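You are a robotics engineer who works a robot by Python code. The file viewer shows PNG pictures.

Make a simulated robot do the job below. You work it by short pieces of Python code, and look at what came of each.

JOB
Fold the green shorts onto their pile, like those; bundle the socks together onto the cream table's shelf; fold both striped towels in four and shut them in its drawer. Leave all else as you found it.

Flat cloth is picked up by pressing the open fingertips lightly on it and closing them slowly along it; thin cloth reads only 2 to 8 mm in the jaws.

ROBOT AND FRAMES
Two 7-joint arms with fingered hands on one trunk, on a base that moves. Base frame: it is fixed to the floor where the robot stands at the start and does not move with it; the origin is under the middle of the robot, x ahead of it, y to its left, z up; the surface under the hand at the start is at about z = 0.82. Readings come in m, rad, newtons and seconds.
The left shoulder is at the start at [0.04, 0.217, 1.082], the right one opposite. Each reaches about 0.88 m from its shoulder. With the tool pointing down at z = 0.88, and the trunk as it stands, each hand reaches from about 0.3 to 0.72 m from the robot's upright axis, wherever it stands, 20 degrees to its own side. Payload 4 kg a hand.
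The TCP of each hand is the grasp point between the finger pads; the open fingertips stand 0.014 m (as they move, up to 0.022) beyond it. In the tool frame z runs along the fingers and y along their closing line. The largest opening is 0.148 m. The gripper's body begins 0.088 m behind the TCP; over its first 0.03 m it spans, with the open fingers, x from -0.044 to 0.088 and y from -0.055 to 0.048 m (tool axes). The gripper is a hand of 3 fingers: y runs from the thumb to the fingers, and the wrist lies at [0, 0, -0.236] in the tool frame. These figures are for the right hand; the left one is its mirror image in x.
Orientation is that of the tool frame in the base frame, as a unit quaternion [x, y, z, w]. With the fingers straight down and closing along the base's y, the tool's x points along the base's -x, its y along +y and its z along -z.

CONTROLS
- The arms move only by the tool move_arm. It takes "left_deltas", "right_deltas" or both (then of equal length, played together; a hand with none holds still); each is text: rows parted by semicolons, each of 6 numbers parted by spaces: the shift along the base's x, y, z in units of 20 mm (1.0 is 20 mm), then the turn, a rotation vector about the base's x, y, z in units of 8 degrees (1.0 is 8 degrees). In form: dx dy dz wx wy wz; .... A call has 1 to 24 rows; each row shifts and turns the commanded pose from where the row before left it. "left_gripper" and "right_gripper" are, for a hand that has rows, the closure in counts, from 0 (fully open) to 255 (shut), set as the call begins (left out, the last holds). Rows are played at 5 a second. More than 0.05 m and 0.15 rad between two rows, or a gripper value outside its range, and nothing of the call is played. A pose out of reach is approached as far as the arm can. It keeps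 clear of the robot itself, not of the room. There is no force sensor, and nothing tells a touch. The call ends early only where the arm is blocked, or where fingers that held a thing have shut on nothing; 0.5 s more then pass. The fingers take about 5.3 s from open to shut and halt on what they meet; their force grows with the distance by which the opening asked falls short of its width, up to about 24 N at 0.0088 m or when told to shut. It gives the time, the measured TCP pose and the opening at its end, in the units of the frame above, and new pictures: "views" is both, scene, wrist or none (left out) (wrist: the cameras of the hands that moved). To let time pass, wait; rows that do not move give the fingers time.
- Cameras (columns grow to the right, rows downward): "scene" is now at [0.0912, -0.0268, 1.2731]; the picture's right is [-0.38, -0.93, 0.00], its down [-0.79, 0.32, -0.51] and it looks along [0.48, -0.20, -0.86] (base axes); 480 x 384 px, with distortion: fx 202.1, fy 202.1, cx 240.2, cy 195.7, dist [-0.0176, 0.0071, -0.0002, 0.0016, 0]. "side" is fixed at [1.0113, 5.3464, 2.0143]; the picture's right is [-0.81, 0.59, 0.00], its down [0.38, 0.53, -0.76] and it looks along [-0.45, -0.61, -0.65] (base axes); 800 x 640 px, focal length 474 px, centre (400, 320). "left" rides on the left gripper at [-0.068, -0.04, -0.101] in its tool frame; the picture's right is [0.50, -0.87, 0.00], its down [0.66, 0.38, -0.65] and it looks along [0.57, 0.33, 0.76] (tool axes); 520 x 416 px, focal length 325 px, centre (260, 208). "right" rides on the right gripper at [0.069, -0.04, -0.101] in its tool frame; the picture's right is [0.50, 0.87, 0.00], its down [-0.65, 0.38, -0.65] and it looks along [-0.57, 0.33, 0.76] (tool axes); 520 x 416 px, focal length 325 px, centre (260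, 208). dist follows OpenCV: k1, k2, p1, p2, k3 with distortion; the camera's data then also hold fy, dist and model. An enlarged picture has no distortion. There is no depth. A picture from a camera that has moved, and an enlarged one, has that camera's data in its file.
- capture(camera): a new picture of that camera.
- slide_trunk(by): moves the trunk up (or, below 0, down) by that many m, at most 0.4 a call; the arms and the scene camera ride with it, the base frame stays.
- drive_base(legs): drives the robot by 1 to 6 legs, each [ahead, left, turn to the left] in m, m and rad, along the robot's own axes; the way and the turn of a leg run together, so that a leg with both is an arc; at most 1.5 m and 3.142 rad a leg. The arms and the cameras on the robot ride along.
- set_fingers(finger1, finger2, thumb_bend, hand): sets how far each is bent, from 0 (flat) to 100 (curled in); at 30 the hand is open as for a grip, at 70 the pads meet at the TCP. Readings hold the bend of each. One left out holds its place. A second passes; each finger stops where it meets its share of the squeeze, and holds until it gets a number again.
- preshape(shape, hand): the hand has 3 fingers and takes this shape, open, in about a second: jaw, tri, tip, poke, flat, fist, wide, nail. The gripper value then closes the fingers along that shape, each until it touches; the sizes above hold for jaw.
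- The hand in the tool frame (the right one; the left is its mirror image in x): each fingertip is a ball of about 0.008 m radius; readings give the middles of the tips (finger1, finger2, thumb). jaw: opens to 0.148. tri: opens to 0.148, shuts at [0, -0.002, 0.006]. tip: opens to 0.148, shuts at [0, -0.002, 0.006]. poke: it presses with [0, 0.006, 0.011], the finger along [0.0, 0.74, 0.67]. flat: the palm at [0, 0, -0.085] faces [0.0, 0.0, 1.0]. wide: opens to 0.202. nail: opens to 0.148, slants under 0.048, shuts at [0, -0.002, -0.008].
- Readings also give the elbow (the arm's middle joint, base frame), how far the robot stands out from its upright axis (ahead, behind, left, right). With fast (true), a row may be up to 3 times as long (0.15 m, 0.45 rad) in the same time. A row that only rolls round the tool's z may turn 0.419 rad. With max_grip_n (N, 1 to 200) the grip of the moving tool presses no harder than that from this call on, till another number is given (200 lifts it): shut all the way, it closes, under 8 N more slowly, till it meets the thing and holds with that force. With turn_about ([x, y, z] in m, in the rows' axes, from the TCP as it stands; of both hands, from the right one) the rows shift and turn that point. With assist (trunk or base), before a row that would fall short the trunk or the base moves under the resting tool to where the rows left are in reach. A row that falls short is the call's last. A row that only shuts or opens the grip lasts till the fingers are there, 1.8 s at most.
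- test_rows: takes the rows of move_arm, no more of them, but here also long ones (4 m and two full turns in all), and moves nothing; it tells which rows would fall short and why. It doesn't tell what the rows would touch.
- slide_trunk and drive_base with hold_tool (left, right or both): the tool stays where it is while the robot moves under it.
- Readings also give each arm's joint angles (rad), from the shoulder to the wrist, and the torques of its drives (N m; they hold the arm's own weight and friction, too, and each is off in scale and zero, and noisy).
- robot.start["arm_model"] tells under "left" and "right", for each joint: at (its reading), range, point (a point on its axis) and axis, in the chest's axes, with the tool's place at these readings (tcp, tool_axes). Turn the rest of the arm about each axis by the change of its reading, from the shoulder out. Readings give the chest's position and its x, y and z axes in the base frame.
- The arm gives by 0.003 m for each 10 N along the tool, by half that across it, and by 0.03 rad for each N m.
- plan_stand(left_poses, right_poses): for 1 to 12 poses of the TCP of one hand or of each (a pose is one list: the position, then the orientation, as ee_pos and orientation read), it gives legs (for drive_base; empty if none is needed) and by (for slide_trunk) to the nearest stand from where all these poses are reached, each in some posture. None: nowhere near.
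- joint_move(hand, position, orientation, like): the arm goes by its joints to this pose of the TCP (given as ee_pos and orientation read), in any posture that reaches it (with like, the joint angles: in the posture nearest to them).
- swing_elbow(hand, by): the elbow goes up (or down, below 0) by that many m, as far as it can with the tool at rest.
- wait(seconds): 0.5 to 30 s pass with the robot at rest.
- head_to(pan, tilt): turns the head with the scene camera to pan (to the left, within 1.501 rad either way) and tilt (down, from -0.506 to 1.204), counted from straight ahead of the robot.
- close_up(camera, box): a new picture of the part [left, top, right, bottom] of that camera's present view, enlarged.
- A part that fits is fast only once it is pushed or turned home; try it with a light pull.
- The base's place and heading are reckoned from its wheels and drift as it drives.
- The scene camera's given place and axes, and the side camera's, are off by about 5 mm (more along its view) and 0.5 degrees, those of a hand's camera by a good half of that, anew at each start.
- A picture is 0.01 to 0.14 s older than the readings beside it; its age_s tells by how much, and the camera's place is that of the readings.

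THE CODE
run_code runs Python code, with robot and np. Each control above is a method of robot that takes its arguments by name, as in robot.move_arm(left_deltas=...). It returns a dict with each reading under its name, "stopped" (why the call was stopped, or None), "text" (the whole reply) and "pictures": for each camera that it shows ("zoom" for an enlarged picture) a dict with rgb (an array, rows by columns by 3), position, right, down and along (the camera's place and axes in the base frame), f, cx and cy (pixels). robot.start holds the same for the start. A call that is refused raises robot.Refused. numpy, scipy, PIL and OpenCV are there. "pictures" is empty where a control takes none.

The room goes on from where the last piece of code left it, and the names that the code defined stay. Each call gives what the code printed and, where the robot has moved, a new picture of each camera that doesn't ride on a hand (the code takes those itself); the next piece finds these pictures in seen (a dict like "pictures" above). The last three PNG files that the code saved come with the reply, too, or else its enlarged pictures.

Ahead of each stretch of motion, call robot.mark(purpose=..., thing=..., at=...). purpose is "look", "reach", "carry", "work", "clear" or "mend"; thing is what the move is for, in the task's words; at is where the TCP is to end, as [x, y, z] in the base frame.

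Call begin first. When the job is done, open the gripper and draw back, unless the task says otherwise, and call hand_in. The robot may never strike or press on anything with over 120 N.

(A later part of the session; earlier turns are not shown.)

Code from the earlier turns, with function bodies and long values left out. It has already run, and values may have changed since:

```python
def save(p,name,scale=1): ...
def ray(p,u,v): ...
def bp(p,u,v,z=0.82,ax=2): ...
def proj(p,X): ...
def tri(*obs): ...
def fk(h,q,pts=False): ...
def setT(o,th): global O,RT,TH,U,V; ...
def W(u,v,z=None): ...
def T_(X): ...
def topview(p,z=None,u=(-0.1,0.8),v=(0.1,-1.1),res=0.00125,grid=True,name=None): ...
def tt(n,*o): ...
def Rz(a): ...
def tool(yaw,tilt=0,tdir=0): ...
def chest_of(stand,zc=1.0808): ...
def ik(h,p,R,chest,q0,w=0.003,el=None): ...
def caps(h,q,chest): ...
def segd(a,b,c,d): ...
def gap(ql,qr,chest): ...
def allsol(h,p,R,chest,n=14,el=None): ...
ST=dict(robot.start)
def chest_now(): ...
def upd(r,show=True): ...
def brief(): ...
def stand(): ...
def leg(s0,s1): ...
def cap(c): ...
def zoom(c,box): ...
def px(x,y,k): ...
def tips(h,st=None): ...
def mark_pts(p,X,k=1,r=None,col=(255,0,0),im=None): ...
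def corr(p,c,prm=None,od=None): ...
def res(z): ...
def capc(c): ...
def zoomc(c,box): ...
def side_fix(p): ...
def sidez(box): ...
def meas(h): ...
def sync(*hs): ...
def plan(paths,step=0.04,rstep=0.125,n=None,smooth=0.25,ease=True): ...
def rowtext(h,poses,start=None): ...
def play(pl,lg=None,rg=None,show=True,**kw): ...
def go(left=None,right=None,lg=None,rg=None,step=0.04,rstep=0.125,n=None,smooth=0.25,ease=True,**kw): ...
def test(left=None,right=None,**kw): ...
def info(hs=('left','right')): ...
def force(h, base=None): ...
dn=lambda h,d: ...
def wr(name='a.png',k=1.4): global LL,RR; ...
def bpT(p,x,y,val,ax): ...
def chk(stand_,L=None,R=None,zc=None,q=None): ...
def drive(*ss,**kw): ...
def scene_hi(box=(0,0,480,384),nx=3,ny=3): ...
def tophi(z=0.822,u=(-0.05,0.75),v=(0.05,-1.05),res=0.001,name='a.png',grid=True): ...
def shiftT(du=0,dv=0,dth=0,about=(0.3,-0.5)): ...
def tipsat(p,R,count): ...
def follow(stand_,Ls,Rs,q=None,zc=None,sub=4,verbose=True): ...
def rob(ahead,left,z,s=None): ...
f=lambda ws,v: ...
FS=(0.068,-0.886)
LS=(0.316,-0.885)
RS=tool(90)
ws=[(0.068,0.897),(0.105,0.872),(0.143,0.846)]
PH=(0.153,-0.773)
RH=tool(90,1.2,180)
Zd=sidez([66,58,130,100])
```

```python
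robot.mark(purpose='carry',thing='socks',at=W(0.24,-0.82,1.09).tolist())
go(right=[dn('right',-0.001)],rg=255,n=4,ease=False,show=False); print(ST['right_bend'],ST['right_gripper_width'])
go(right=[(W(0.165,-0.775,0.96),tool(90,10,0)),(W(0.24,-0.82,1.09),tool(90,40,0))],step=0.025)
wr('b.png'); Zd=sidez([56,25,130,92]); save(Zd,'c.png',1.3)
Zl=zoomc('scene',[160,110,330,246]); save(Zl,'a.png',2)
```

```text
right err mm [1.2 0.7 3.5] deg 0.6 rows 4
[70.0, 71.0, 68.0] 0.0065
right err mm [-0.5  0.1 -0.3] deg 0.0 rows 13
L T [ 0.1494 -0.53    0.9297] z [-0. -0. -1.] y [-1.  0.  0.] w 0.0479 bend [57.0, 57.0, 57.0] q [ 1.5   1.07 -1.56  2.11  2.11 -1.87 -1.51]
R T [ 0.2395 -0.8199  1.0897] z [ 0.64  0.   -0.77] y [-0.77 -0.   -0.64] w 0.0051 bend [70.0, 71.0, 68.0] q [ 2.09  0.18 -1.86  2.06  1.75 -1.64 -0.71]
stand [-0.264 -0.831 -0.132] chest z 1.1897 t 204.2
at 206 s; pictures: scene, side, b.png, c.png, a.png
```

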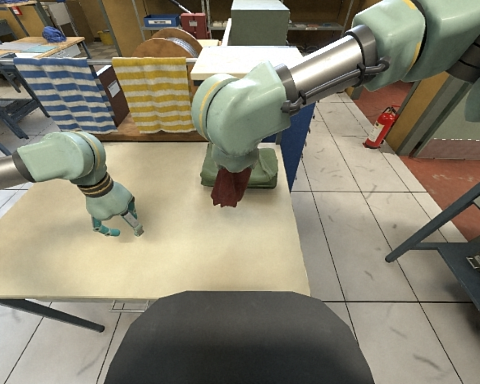

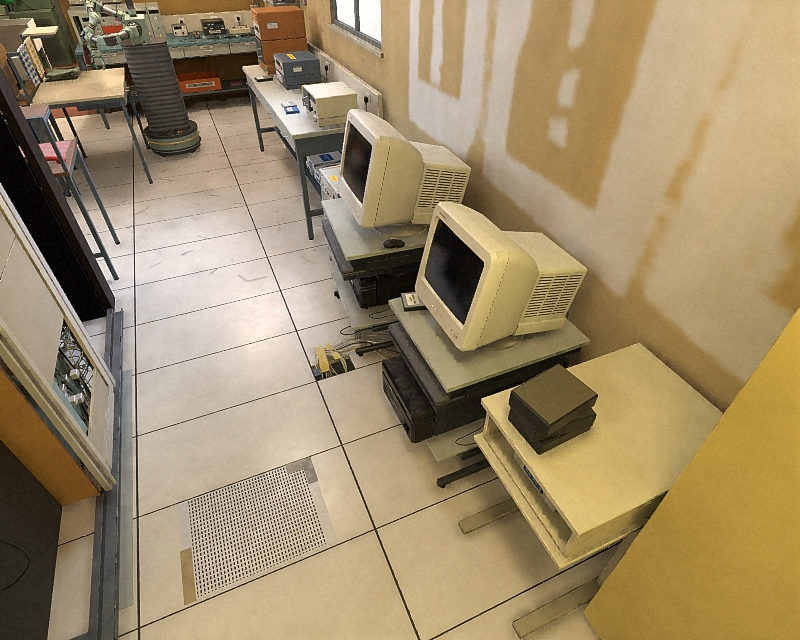

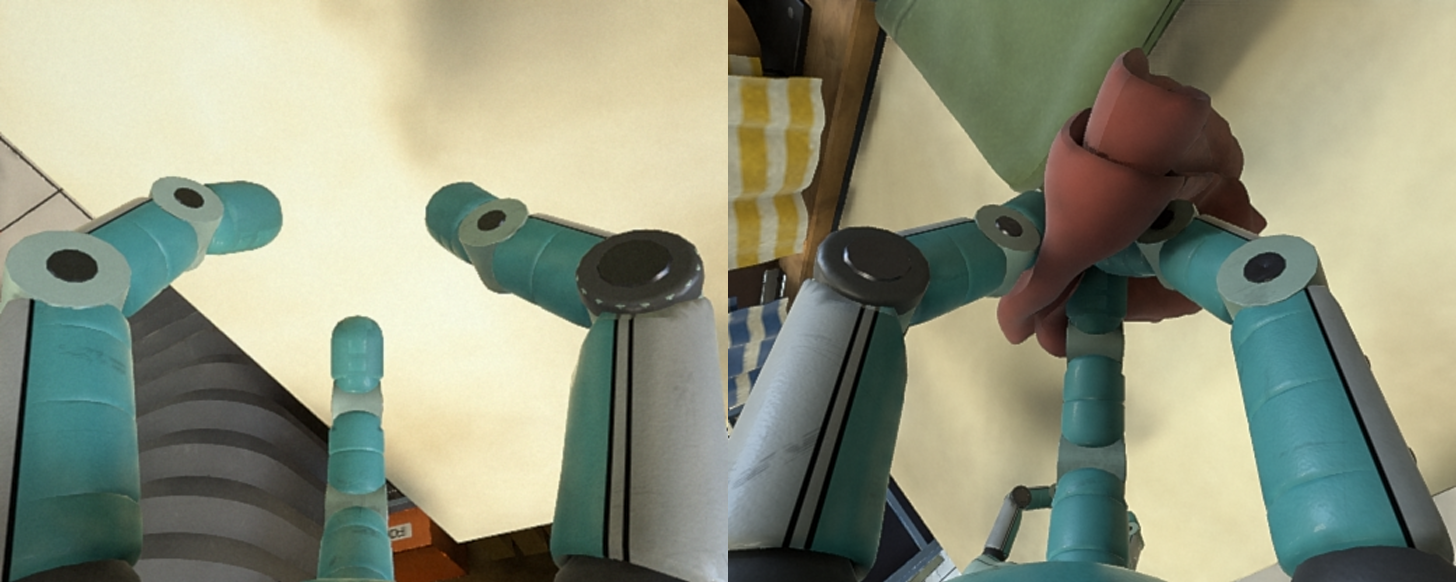

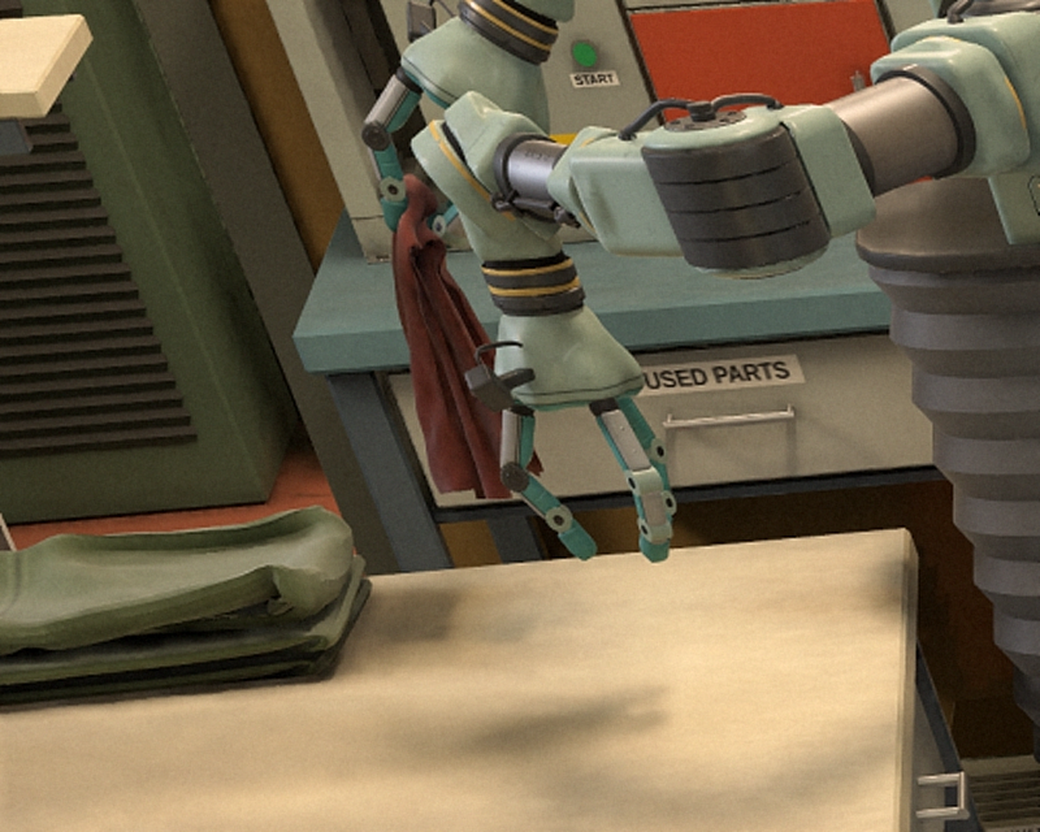

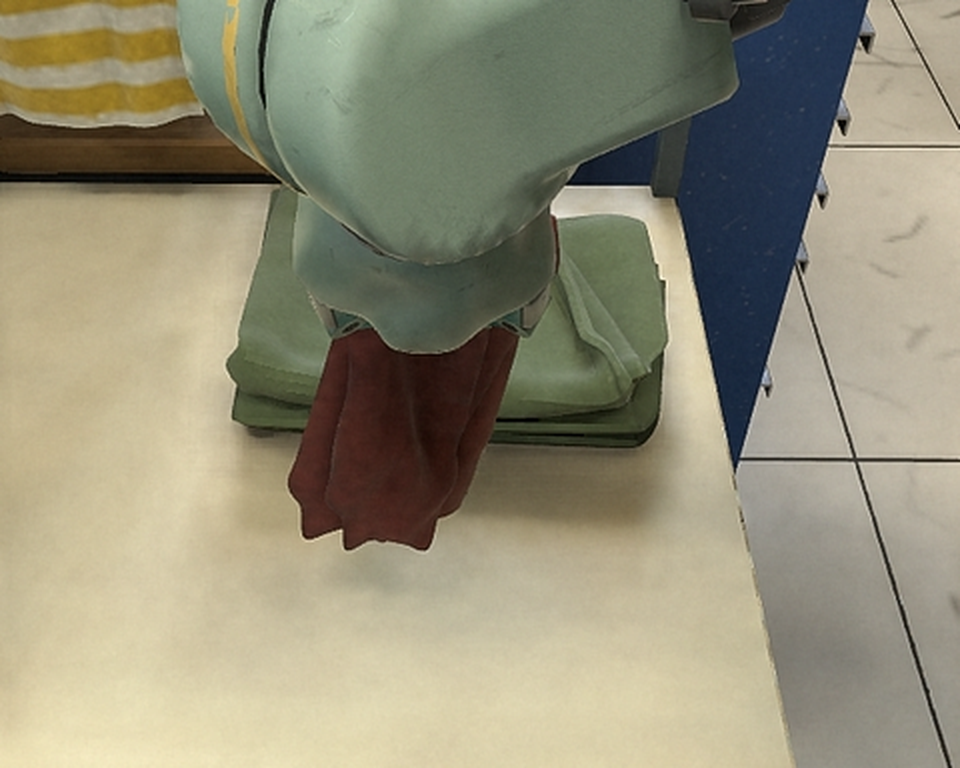

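```python
print(bpT(Zd,*px(440,490,1.3),-0.81,1),bpT(Zd,*px(500,497,1.3),-0.79,1),bpT(Zd,*px(542,470,1.3),-0.81,1),ST['trunk travel left (down, up)'])
vS=-0.885
robot.mark(purpose='carry',thing='socks',at=W(0.475,vS,1.405).tolist())
upd(robot.slide_trunk(by=0.125)); sync()
g=lambda ws:[(W(u,vS,z),tool(90,t,0)) for u,z,t in ws]
app=[(W(0.33,-0.86,1.41),tool(90,58,0))]+g([(0.472,1.408,68)])
fw=g([(0.51,1.383,70),(0.575,1.34,75),(0.608,1.305,78)]); bk=g([(0.585,1.29,72),(0.54,1.275,62),(0.515,1.258,56)])
test(right=app+fw+bk,smooth=0.1)
go(right=app,step=0.03,smooth=0.5)
Zd=sidez([15,0,95,64]); save(Zd,'c.png',1.3)
Zl=zoomc('scene',[160,60,330,196]); save(Zl,'a.png',2)
```

```text
[ 0.2952 -0.81    0.9133] [ 0.2544 -0.79    0.9089] [ 0.2218 -0.81    0.9208] [-0.361, 0.144]
L T [ 0.1502 -0.5294  1.055 ] z [-0. -0. -1.] y [-1.  0.  0.] w 0.0479 bend [57.0, 57.0, 57.0] q [ 1.47  1.07 -1.52  2.1   2.12 -1.89 -1.51]
R T [ 0.2402 -0.8198  1.2145] z [ 0.64 -0.   -0.77] y [-0.77  0.   -0.64] w 0.0051 bend [70.0, 71.0, 68.0] q [ 2.09  0.18 -1.86  2.06  1.75 -1.65 -0.71]
stand [-0.264 -0.831 -0.132] chest z 1.3162 t 208.4
18 rows: every row is in reach
right fingertips at the last pose, as now bent (base frame): [[0.685, -0.604, 1.252], [0.687, -0.594, 1.251], [0.7, -0.601, 1.267]]
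right err mm [-0.3 -0.3  1.3] deg 0.4 rows 13
L T [ 0.1491 -0.5294  1.0558] z [ 0. -0. -1.] y [-1.  0. -0.] w 0.0479 bend [57.0, 57.0, 57.0] q [ 1.47  1.08 -1.52  2.11  2.12 -1.89 -1.5 ]
R T [ 0.4717 -0.8853  1.4093] z [ 0.93 -0.   -0.37] y [-0.37 -0.   -0.93] w 0.0051 bend [71.0, 71.0, 68.0] q [ 2.01  0.29 -1.69  1.42  1.26 -1.4  -1.42]
stand [-0.264 -0.831 -0.132] chest z 1.3161 t 212.3
at 214 s; pictures: scene, side, c.png, a.png
```

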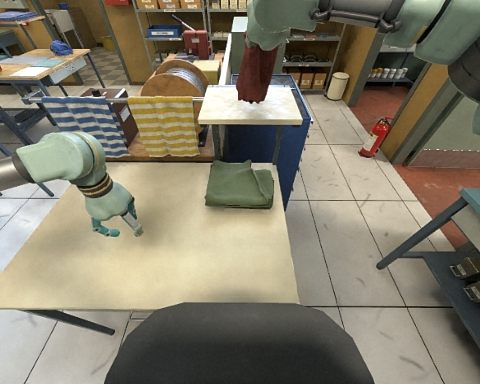

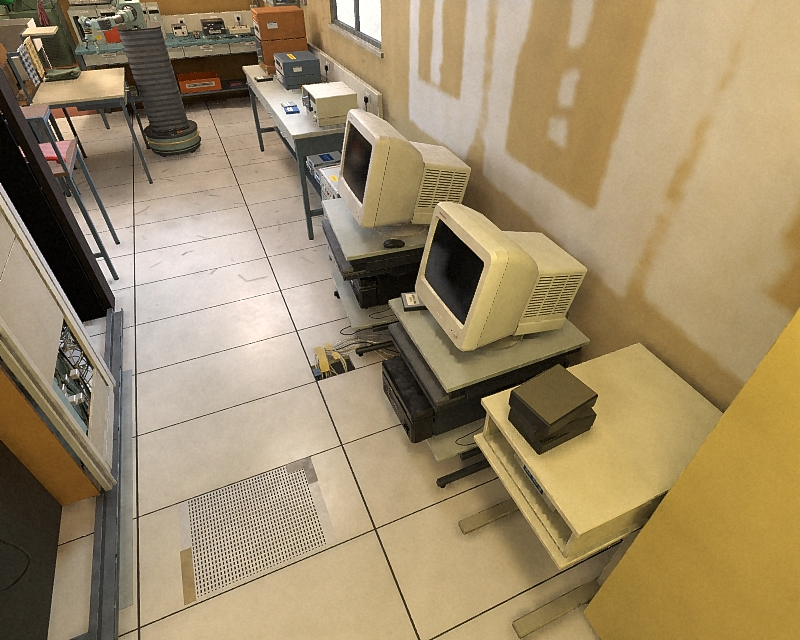

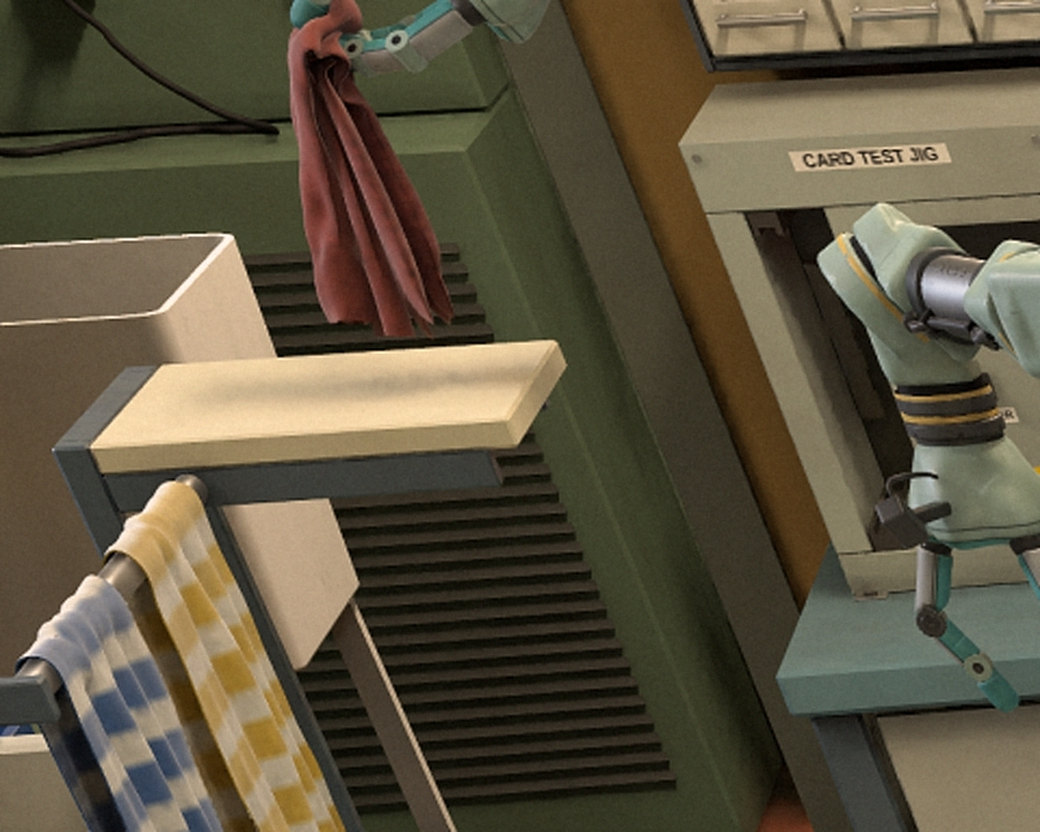

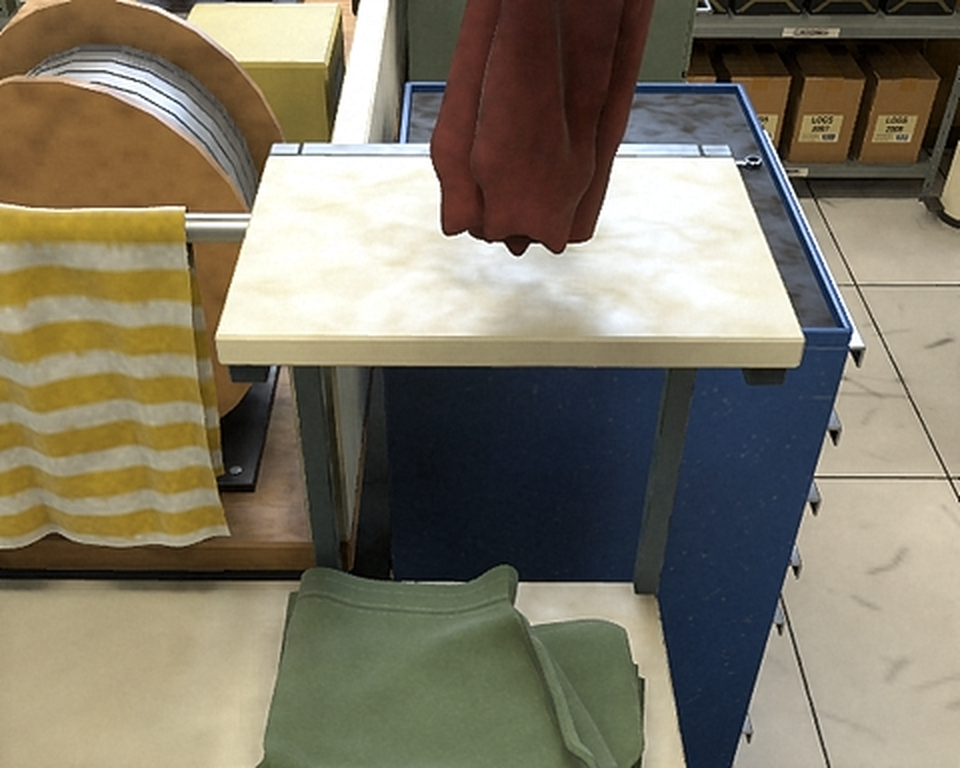

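```python
robot.mark(purpose='work',thing='socks',at=W(0.61,vS,1.298).tolist())
fw=g([(0.462,1.385,68),(0.505,1.367,70),(0.575,1.335,75),(0.61,1.298,78)])
go(right=fw,step=0.016,rstep=0.06,smooth=0.4)
Zd=sidez([15,0,65,40]); save(Zd,'c.png',1.3)
Zl=zoomc('scene',[190,40,310,136]); save(Zl,'a.png',2)
```

```text
right err mm [0.5 0.7 1.2] deg 0.4 rows 14
L T [ 0.1494 -0.5293  1.0557] z [-0. -0. -1.] y [-1.  0.  0.] w 0.0479 bend [57.0, 57.0, 57.0] q [ 1.48  1.08 -1.52  2.11  2.12 -1.89 -1.5 ]
R T [ 0.6105 -0.8843  1.2992] z [ 0.98 -0.   -0.21] y [-0.21 -0.01 -0.98] w 0.0051 bend [71.0, 71.0, 68.0] q [ 1.69  0.06 -1.76  0.76  0.71 -0.82 -1.55]
stand [-0.264 -0.831 -0.132] chest z 1.3161 t 217.4
at 218 s; pictures: scene, side, c.png, a.png
```

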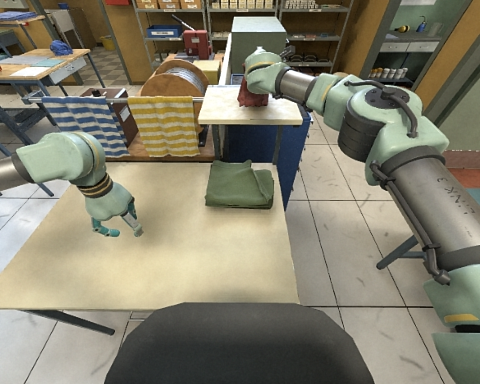

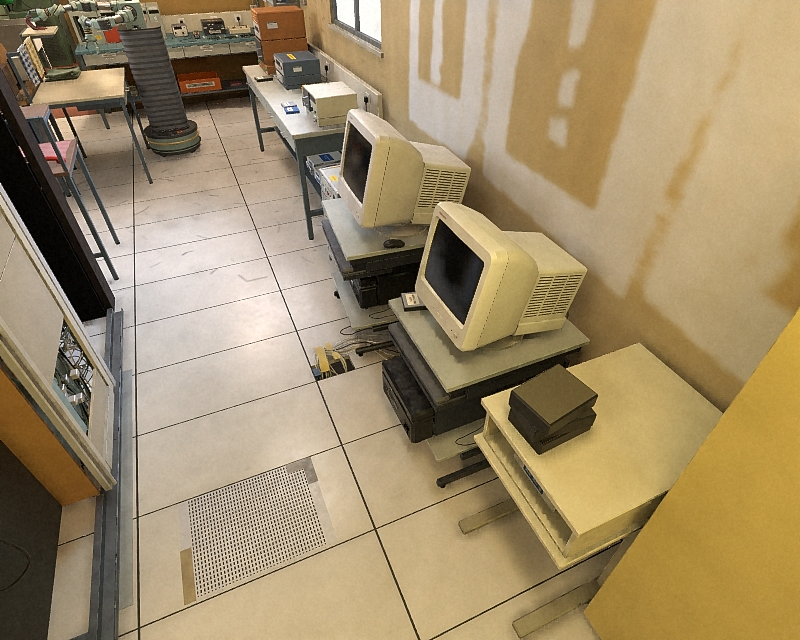

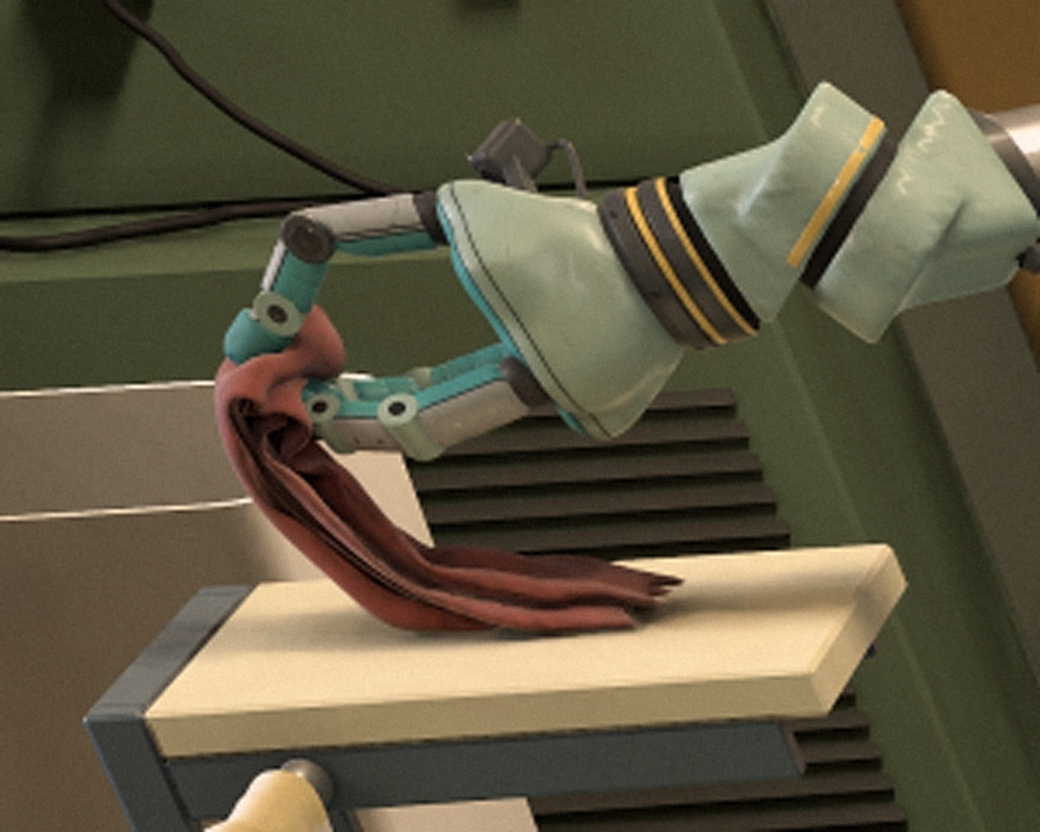

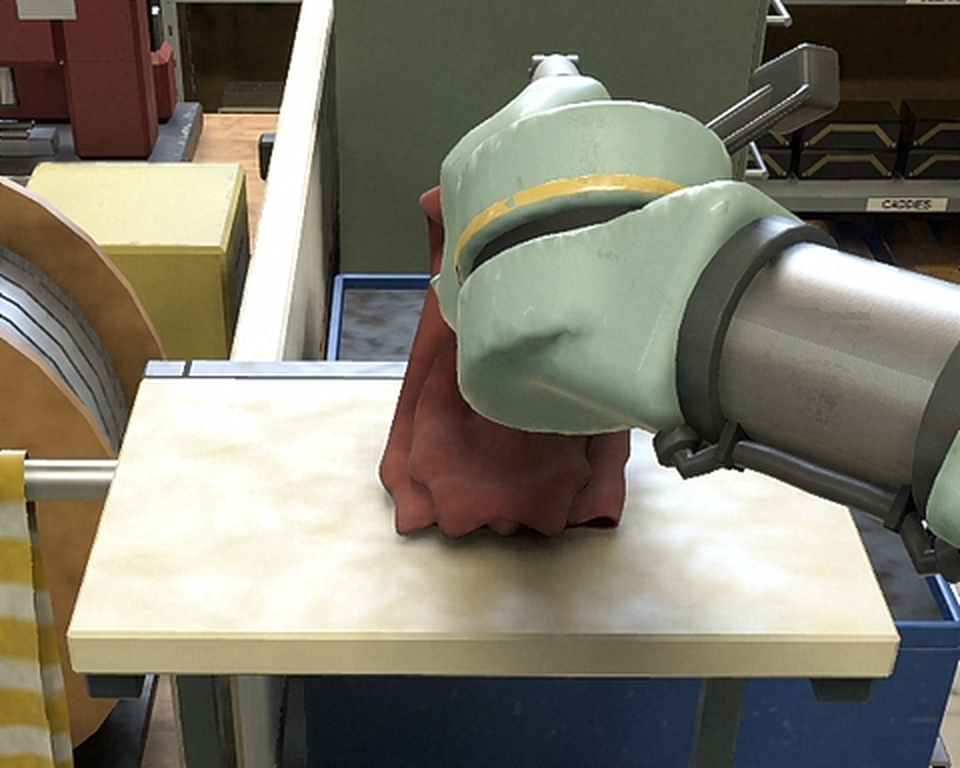

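```python
robot.mark(purpose='work',thing='socks',at=W(0.522,vS,1.264).tolist())
bk=g([(0.585,1.291,73),(0.55,1.279,64),(0.522,1.264,58)])
go(right=bk,step=0.014,rstep=0.06,smooth=0.4)
Zd=sidez([20,5,62,38]); save(Zd,'c.png',1.3); wr('b.png')
```

```text
right err mm [-0.3 -0.4  0.7] deg 0.3 rows 8
L T [ 0.1495 -0.5294  1.0556] z [-0. -0. -1.] y [-1.  0.  0.] w 0.0479 bend [57.0, 57.0, 57.0] q [ 1.48  1.08 -1.52  2.11  2.12 -1.89 -1.5 ]
R T [ 0.5217 -0.8854  1.2647] z [ 0.85 -0.   -0.53] y [-0.53 -0.   -0.85] w 0.0054 bend [70.0, 71.0, 68.0] q [ 1.79  0.22 -1.73  1.19  1.22 -1.23 -1.57]
stand [-0.264 -0.831 -0.132] chest z 1.3157 t 219.7
at 222 s; pictures: scene, side, c.png, b.png
```

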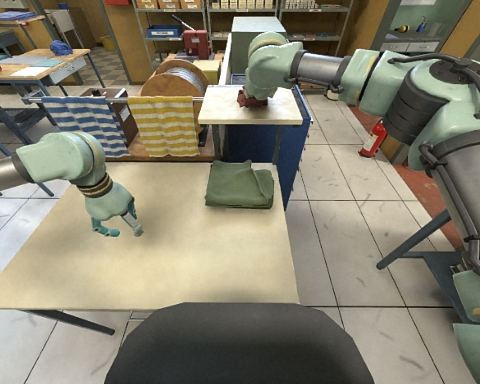

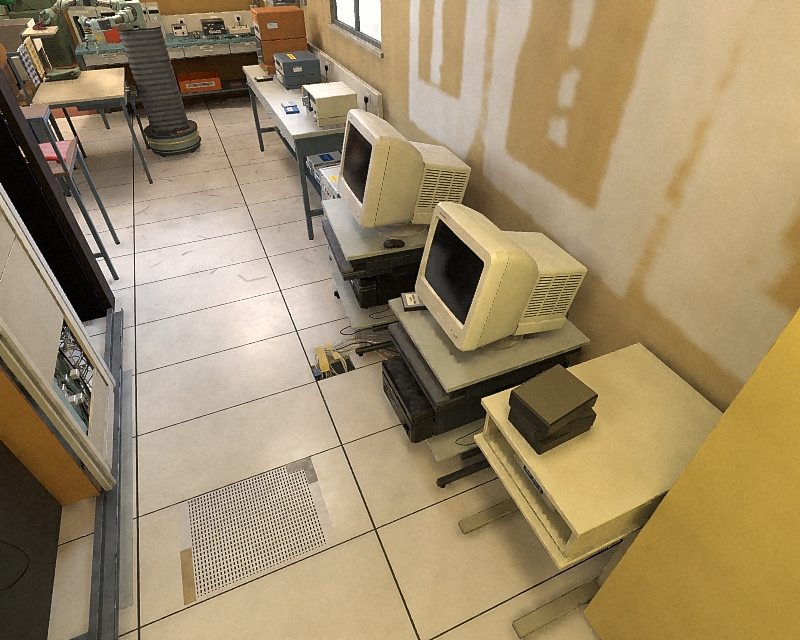

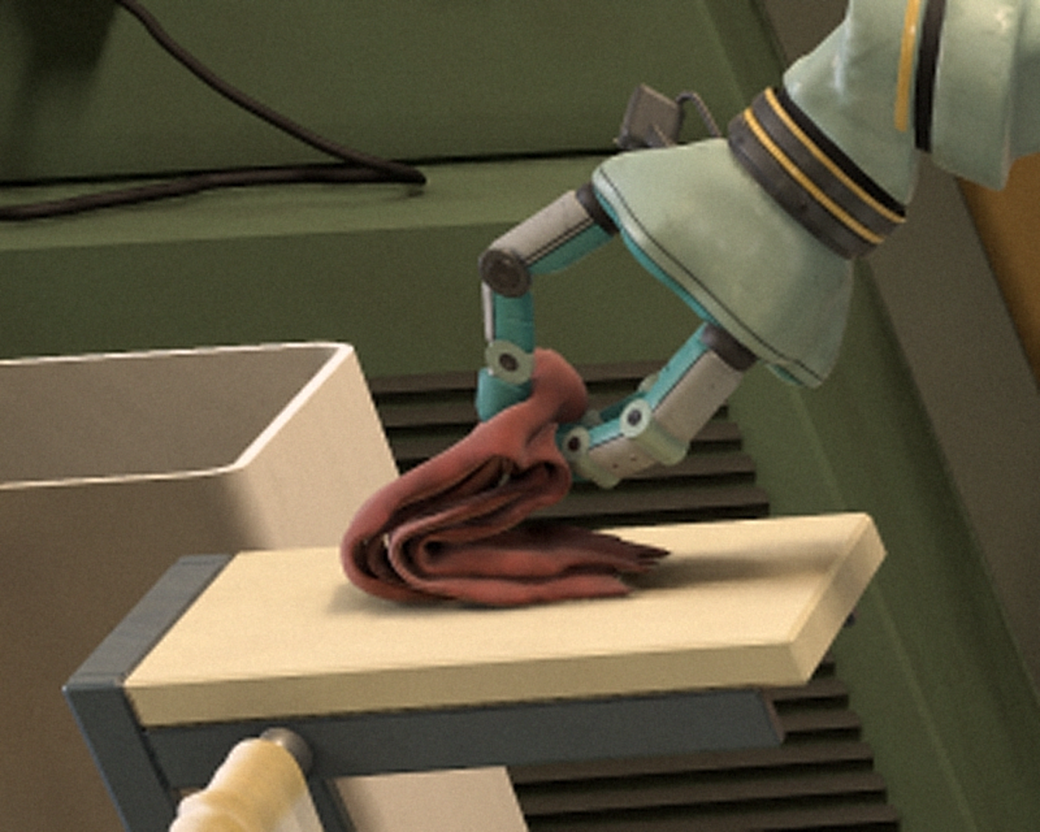

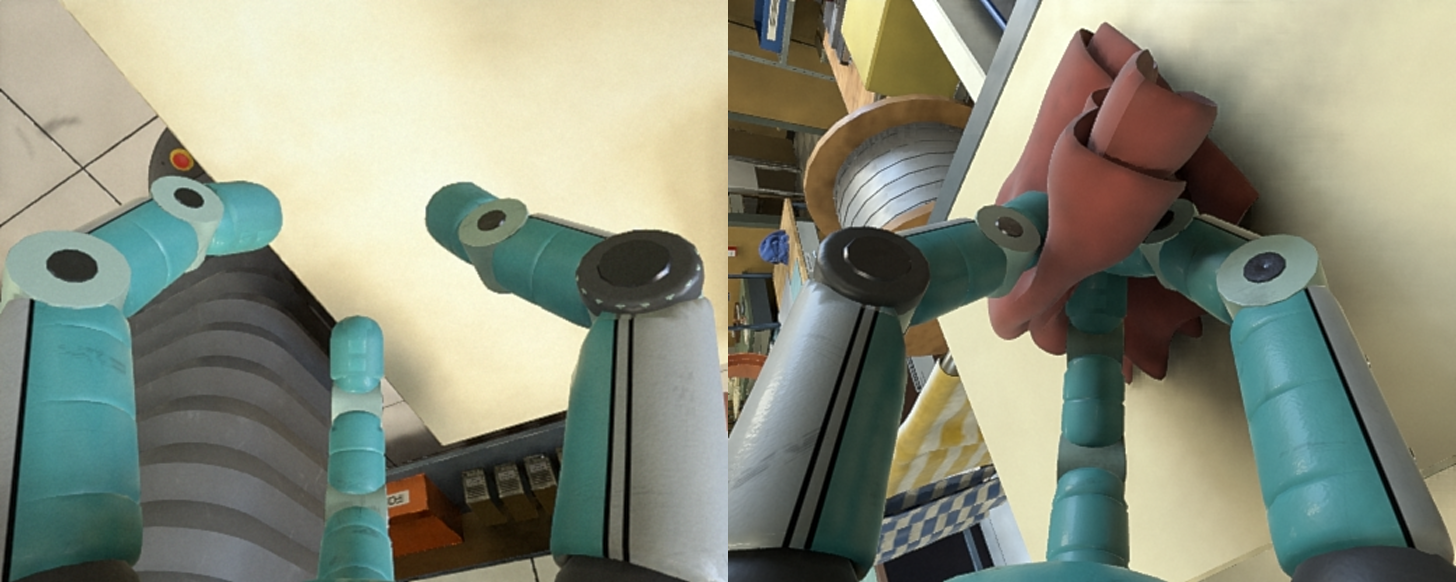

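```python
go(right=g([(0.512,1.254,60)]),n=2,show=False)
robot.mark(purpose='clear',thing='socks',at=W(0.36,vS,1.30).tolist())
upd(robot.set_fingers(finger1=66,finger2=66,thumb_bend=42,hand='right'),show=False)
go(right=g([(0.475,1.253,60),(0.44,1.262,60),(0.36,1.29,62)]),step=0.02)
Zd=sidez([20,8,62,41]); save(Zd,'c.png',1.3); wr('b.png')
tophi(z=1.23,u=(0.38,0.73),v=(-0.66,-1.06),res=0.0005,name='a.png');
```

```text
right err mm [ 0.  -0.5  0.8] deg 0.2 rows 2
right err mm [-1.2 -0.6  1.1] deg 0.2 rows 9
L T [ 0.1493 -0.5293  1.0557] z [-0. -0. -1.] y [-1.  0.  0.] w 0.0479 bend [57.0, 57.0, 57.0] q [ 1.47  1.08 -1.52  2.11  2.12 -1.89 -1.51]
R T [ 0.3588 -0.8856  1.2911] z [ 0.88 -0.   -0.47] y [-0.47 -0.   -0.88] w 0.0537 bend [66.0, 66.0, 44.0] q [ 1.97  0.39 -1.78  1.97  1.32 -1.72 -0.91]
stand [-0.264 -0.831 -0.132] chest z 1.316 t 226.9
at 227 s; pictures: scene, side, c.png, b.png, a.png
```

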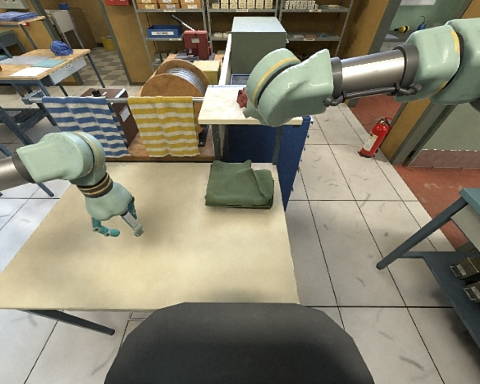

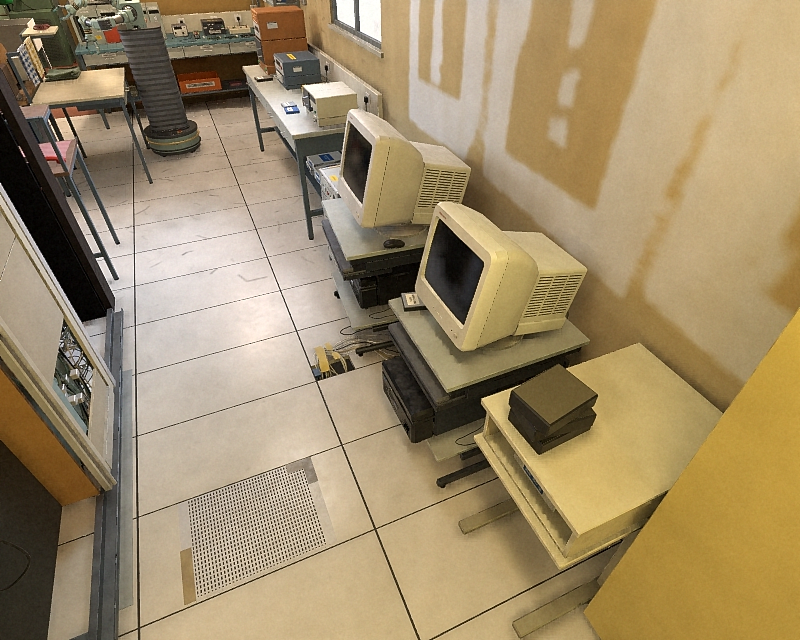

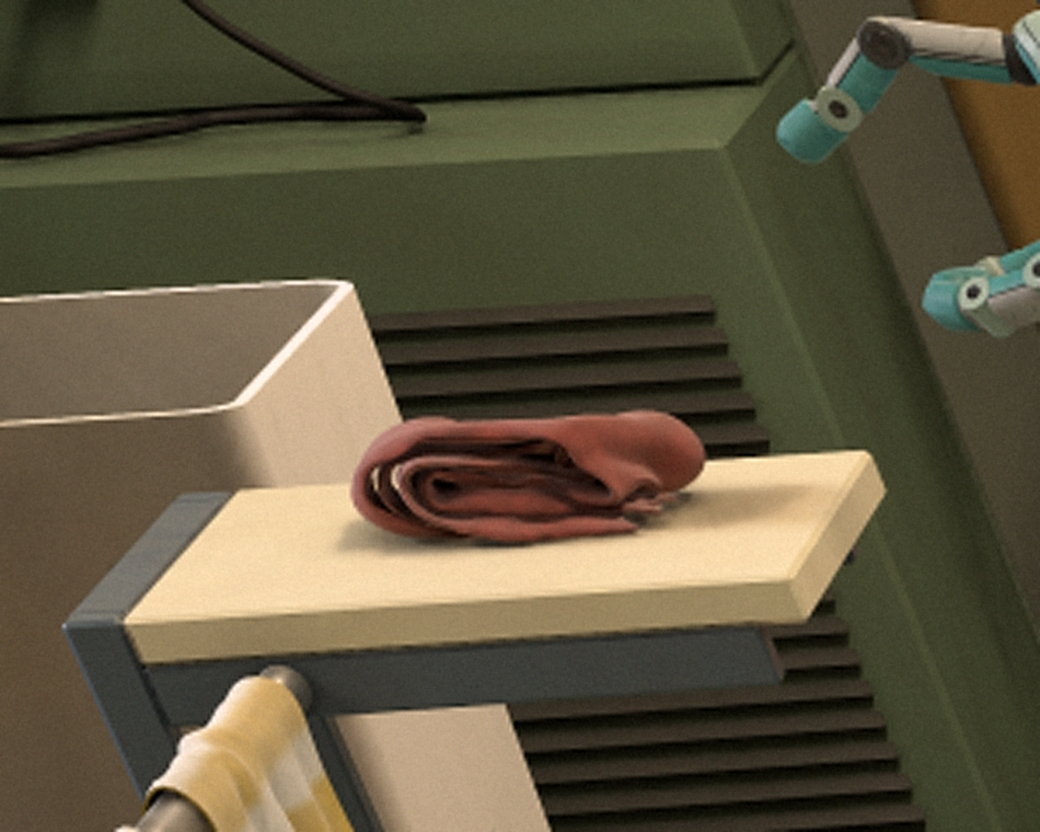

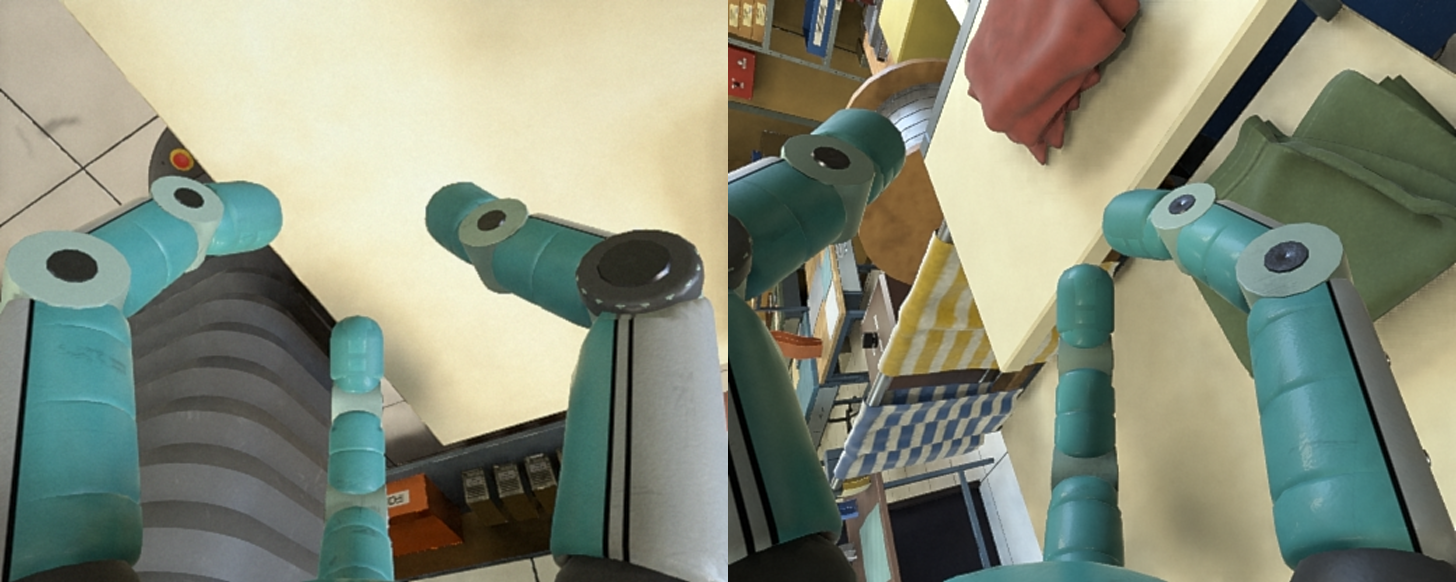

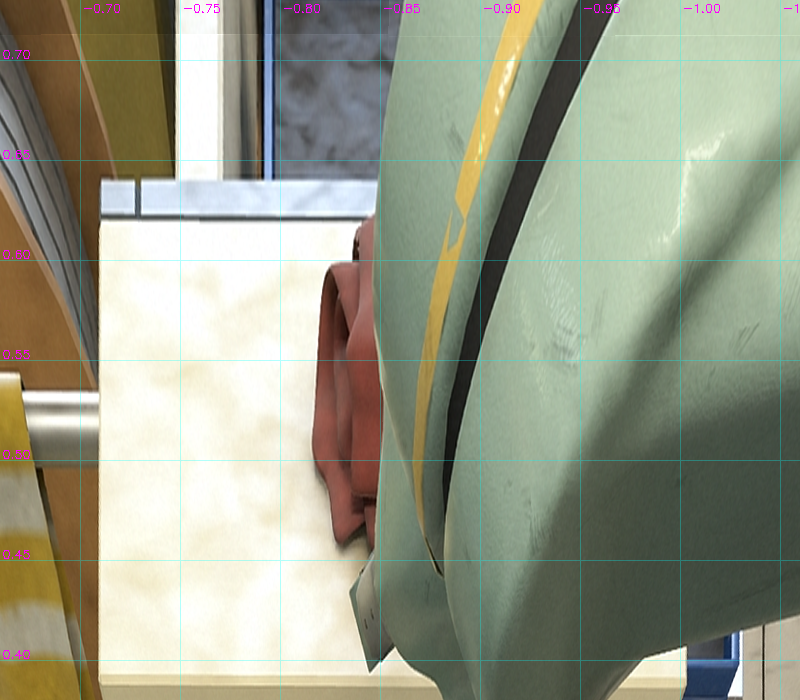

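```python
robot.mark(purpose='reach',thing='yellow striped towel',at=W(0.38,-0.415,0.95).tolist())
RHZ=tool(90,90,0)
Lw=[(rob(0.52,0.22,1.18),tool(90,45,0)),(rob(0.63,0.11,1.285),RHZ)]; Rw=[(rob(0.62,-0.08,1.29),tool(90,75,0)),(rob(0.63,-0.11,1.285),RHZ)]
go(left=Lw,right=Rw,lg=200,rg=200,smooth=0.6,show=False)
drive((-0.268,-0.515,0))
Sa=capc('scene'); Ta=scene_hi((60,40,420,200),2,1)
tophi(z=0.818,u=(-0.12,0.75),v=(0.08,-1.1),res=0.0011,name='a.png')
upd(robot.slide_trunk(by=-0.32)); sync()
upd(robot.head_to(pan=0.0,tilt=0.45),show=False)
Zt=zoomc('scene',[150,80,330,224]); save(Zt,'b.png',2.2)
Zd=sidez([8,28,78,84]); save(Zd,'c.png',1.4)
```

```text
left err mm [-0.1  0.3  0.8] deg 0.3 rows 14
right err mm [-0.9  0.1  1.2] deg 0.4 rows 14
L T [ 0.3631 -0.407   1.2857] z [1. 0. 0.] y [ 0. -0. -1.] w 0.032 bend [61.0, 61.0, 61.0] q [ 1.43  0.56 -1.5   2.15  0.52 -1.94 -1.  ]
R T [ 0.3615 -0.6275  1.2861] z [ 1. -0.  0.] y [ 0.   -0.01 -1.  ] w 0.0337 bend [61.0, 62.0, 61.0] q [ 1.78  0.53 -1.93  2.16  0.65 -1.95 -0.63]
stand [-0.266 -0.513 -0.304] chest z 1.316 t 233.7
L T [ 0.3622 -0.4086  0.9665] z [1. 0. 0.] y [ 0.   -0.01 -1.  ] w 0.032 bend [61.0, 61.0, 61.0] q [ 1.44  0.56 -1.5   2.15  0.52 -1.93 -1.  ]
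R T [ 0.3611 -0.629   0.9666] z [ 1. -0.  0.] y [ 0.   -0.01 -1.  ] w 0.0337 bend [61.0, 62.0, 61.0] q [ 1.78  0.53 -1.93  2.16  0.65 -1.94 -0.63]
stand [-0.266 -0.514 -0.304] chest z 0.995 t 238.4
at 240 s; pictures: scene, side, a.png, b.png, c.png
```

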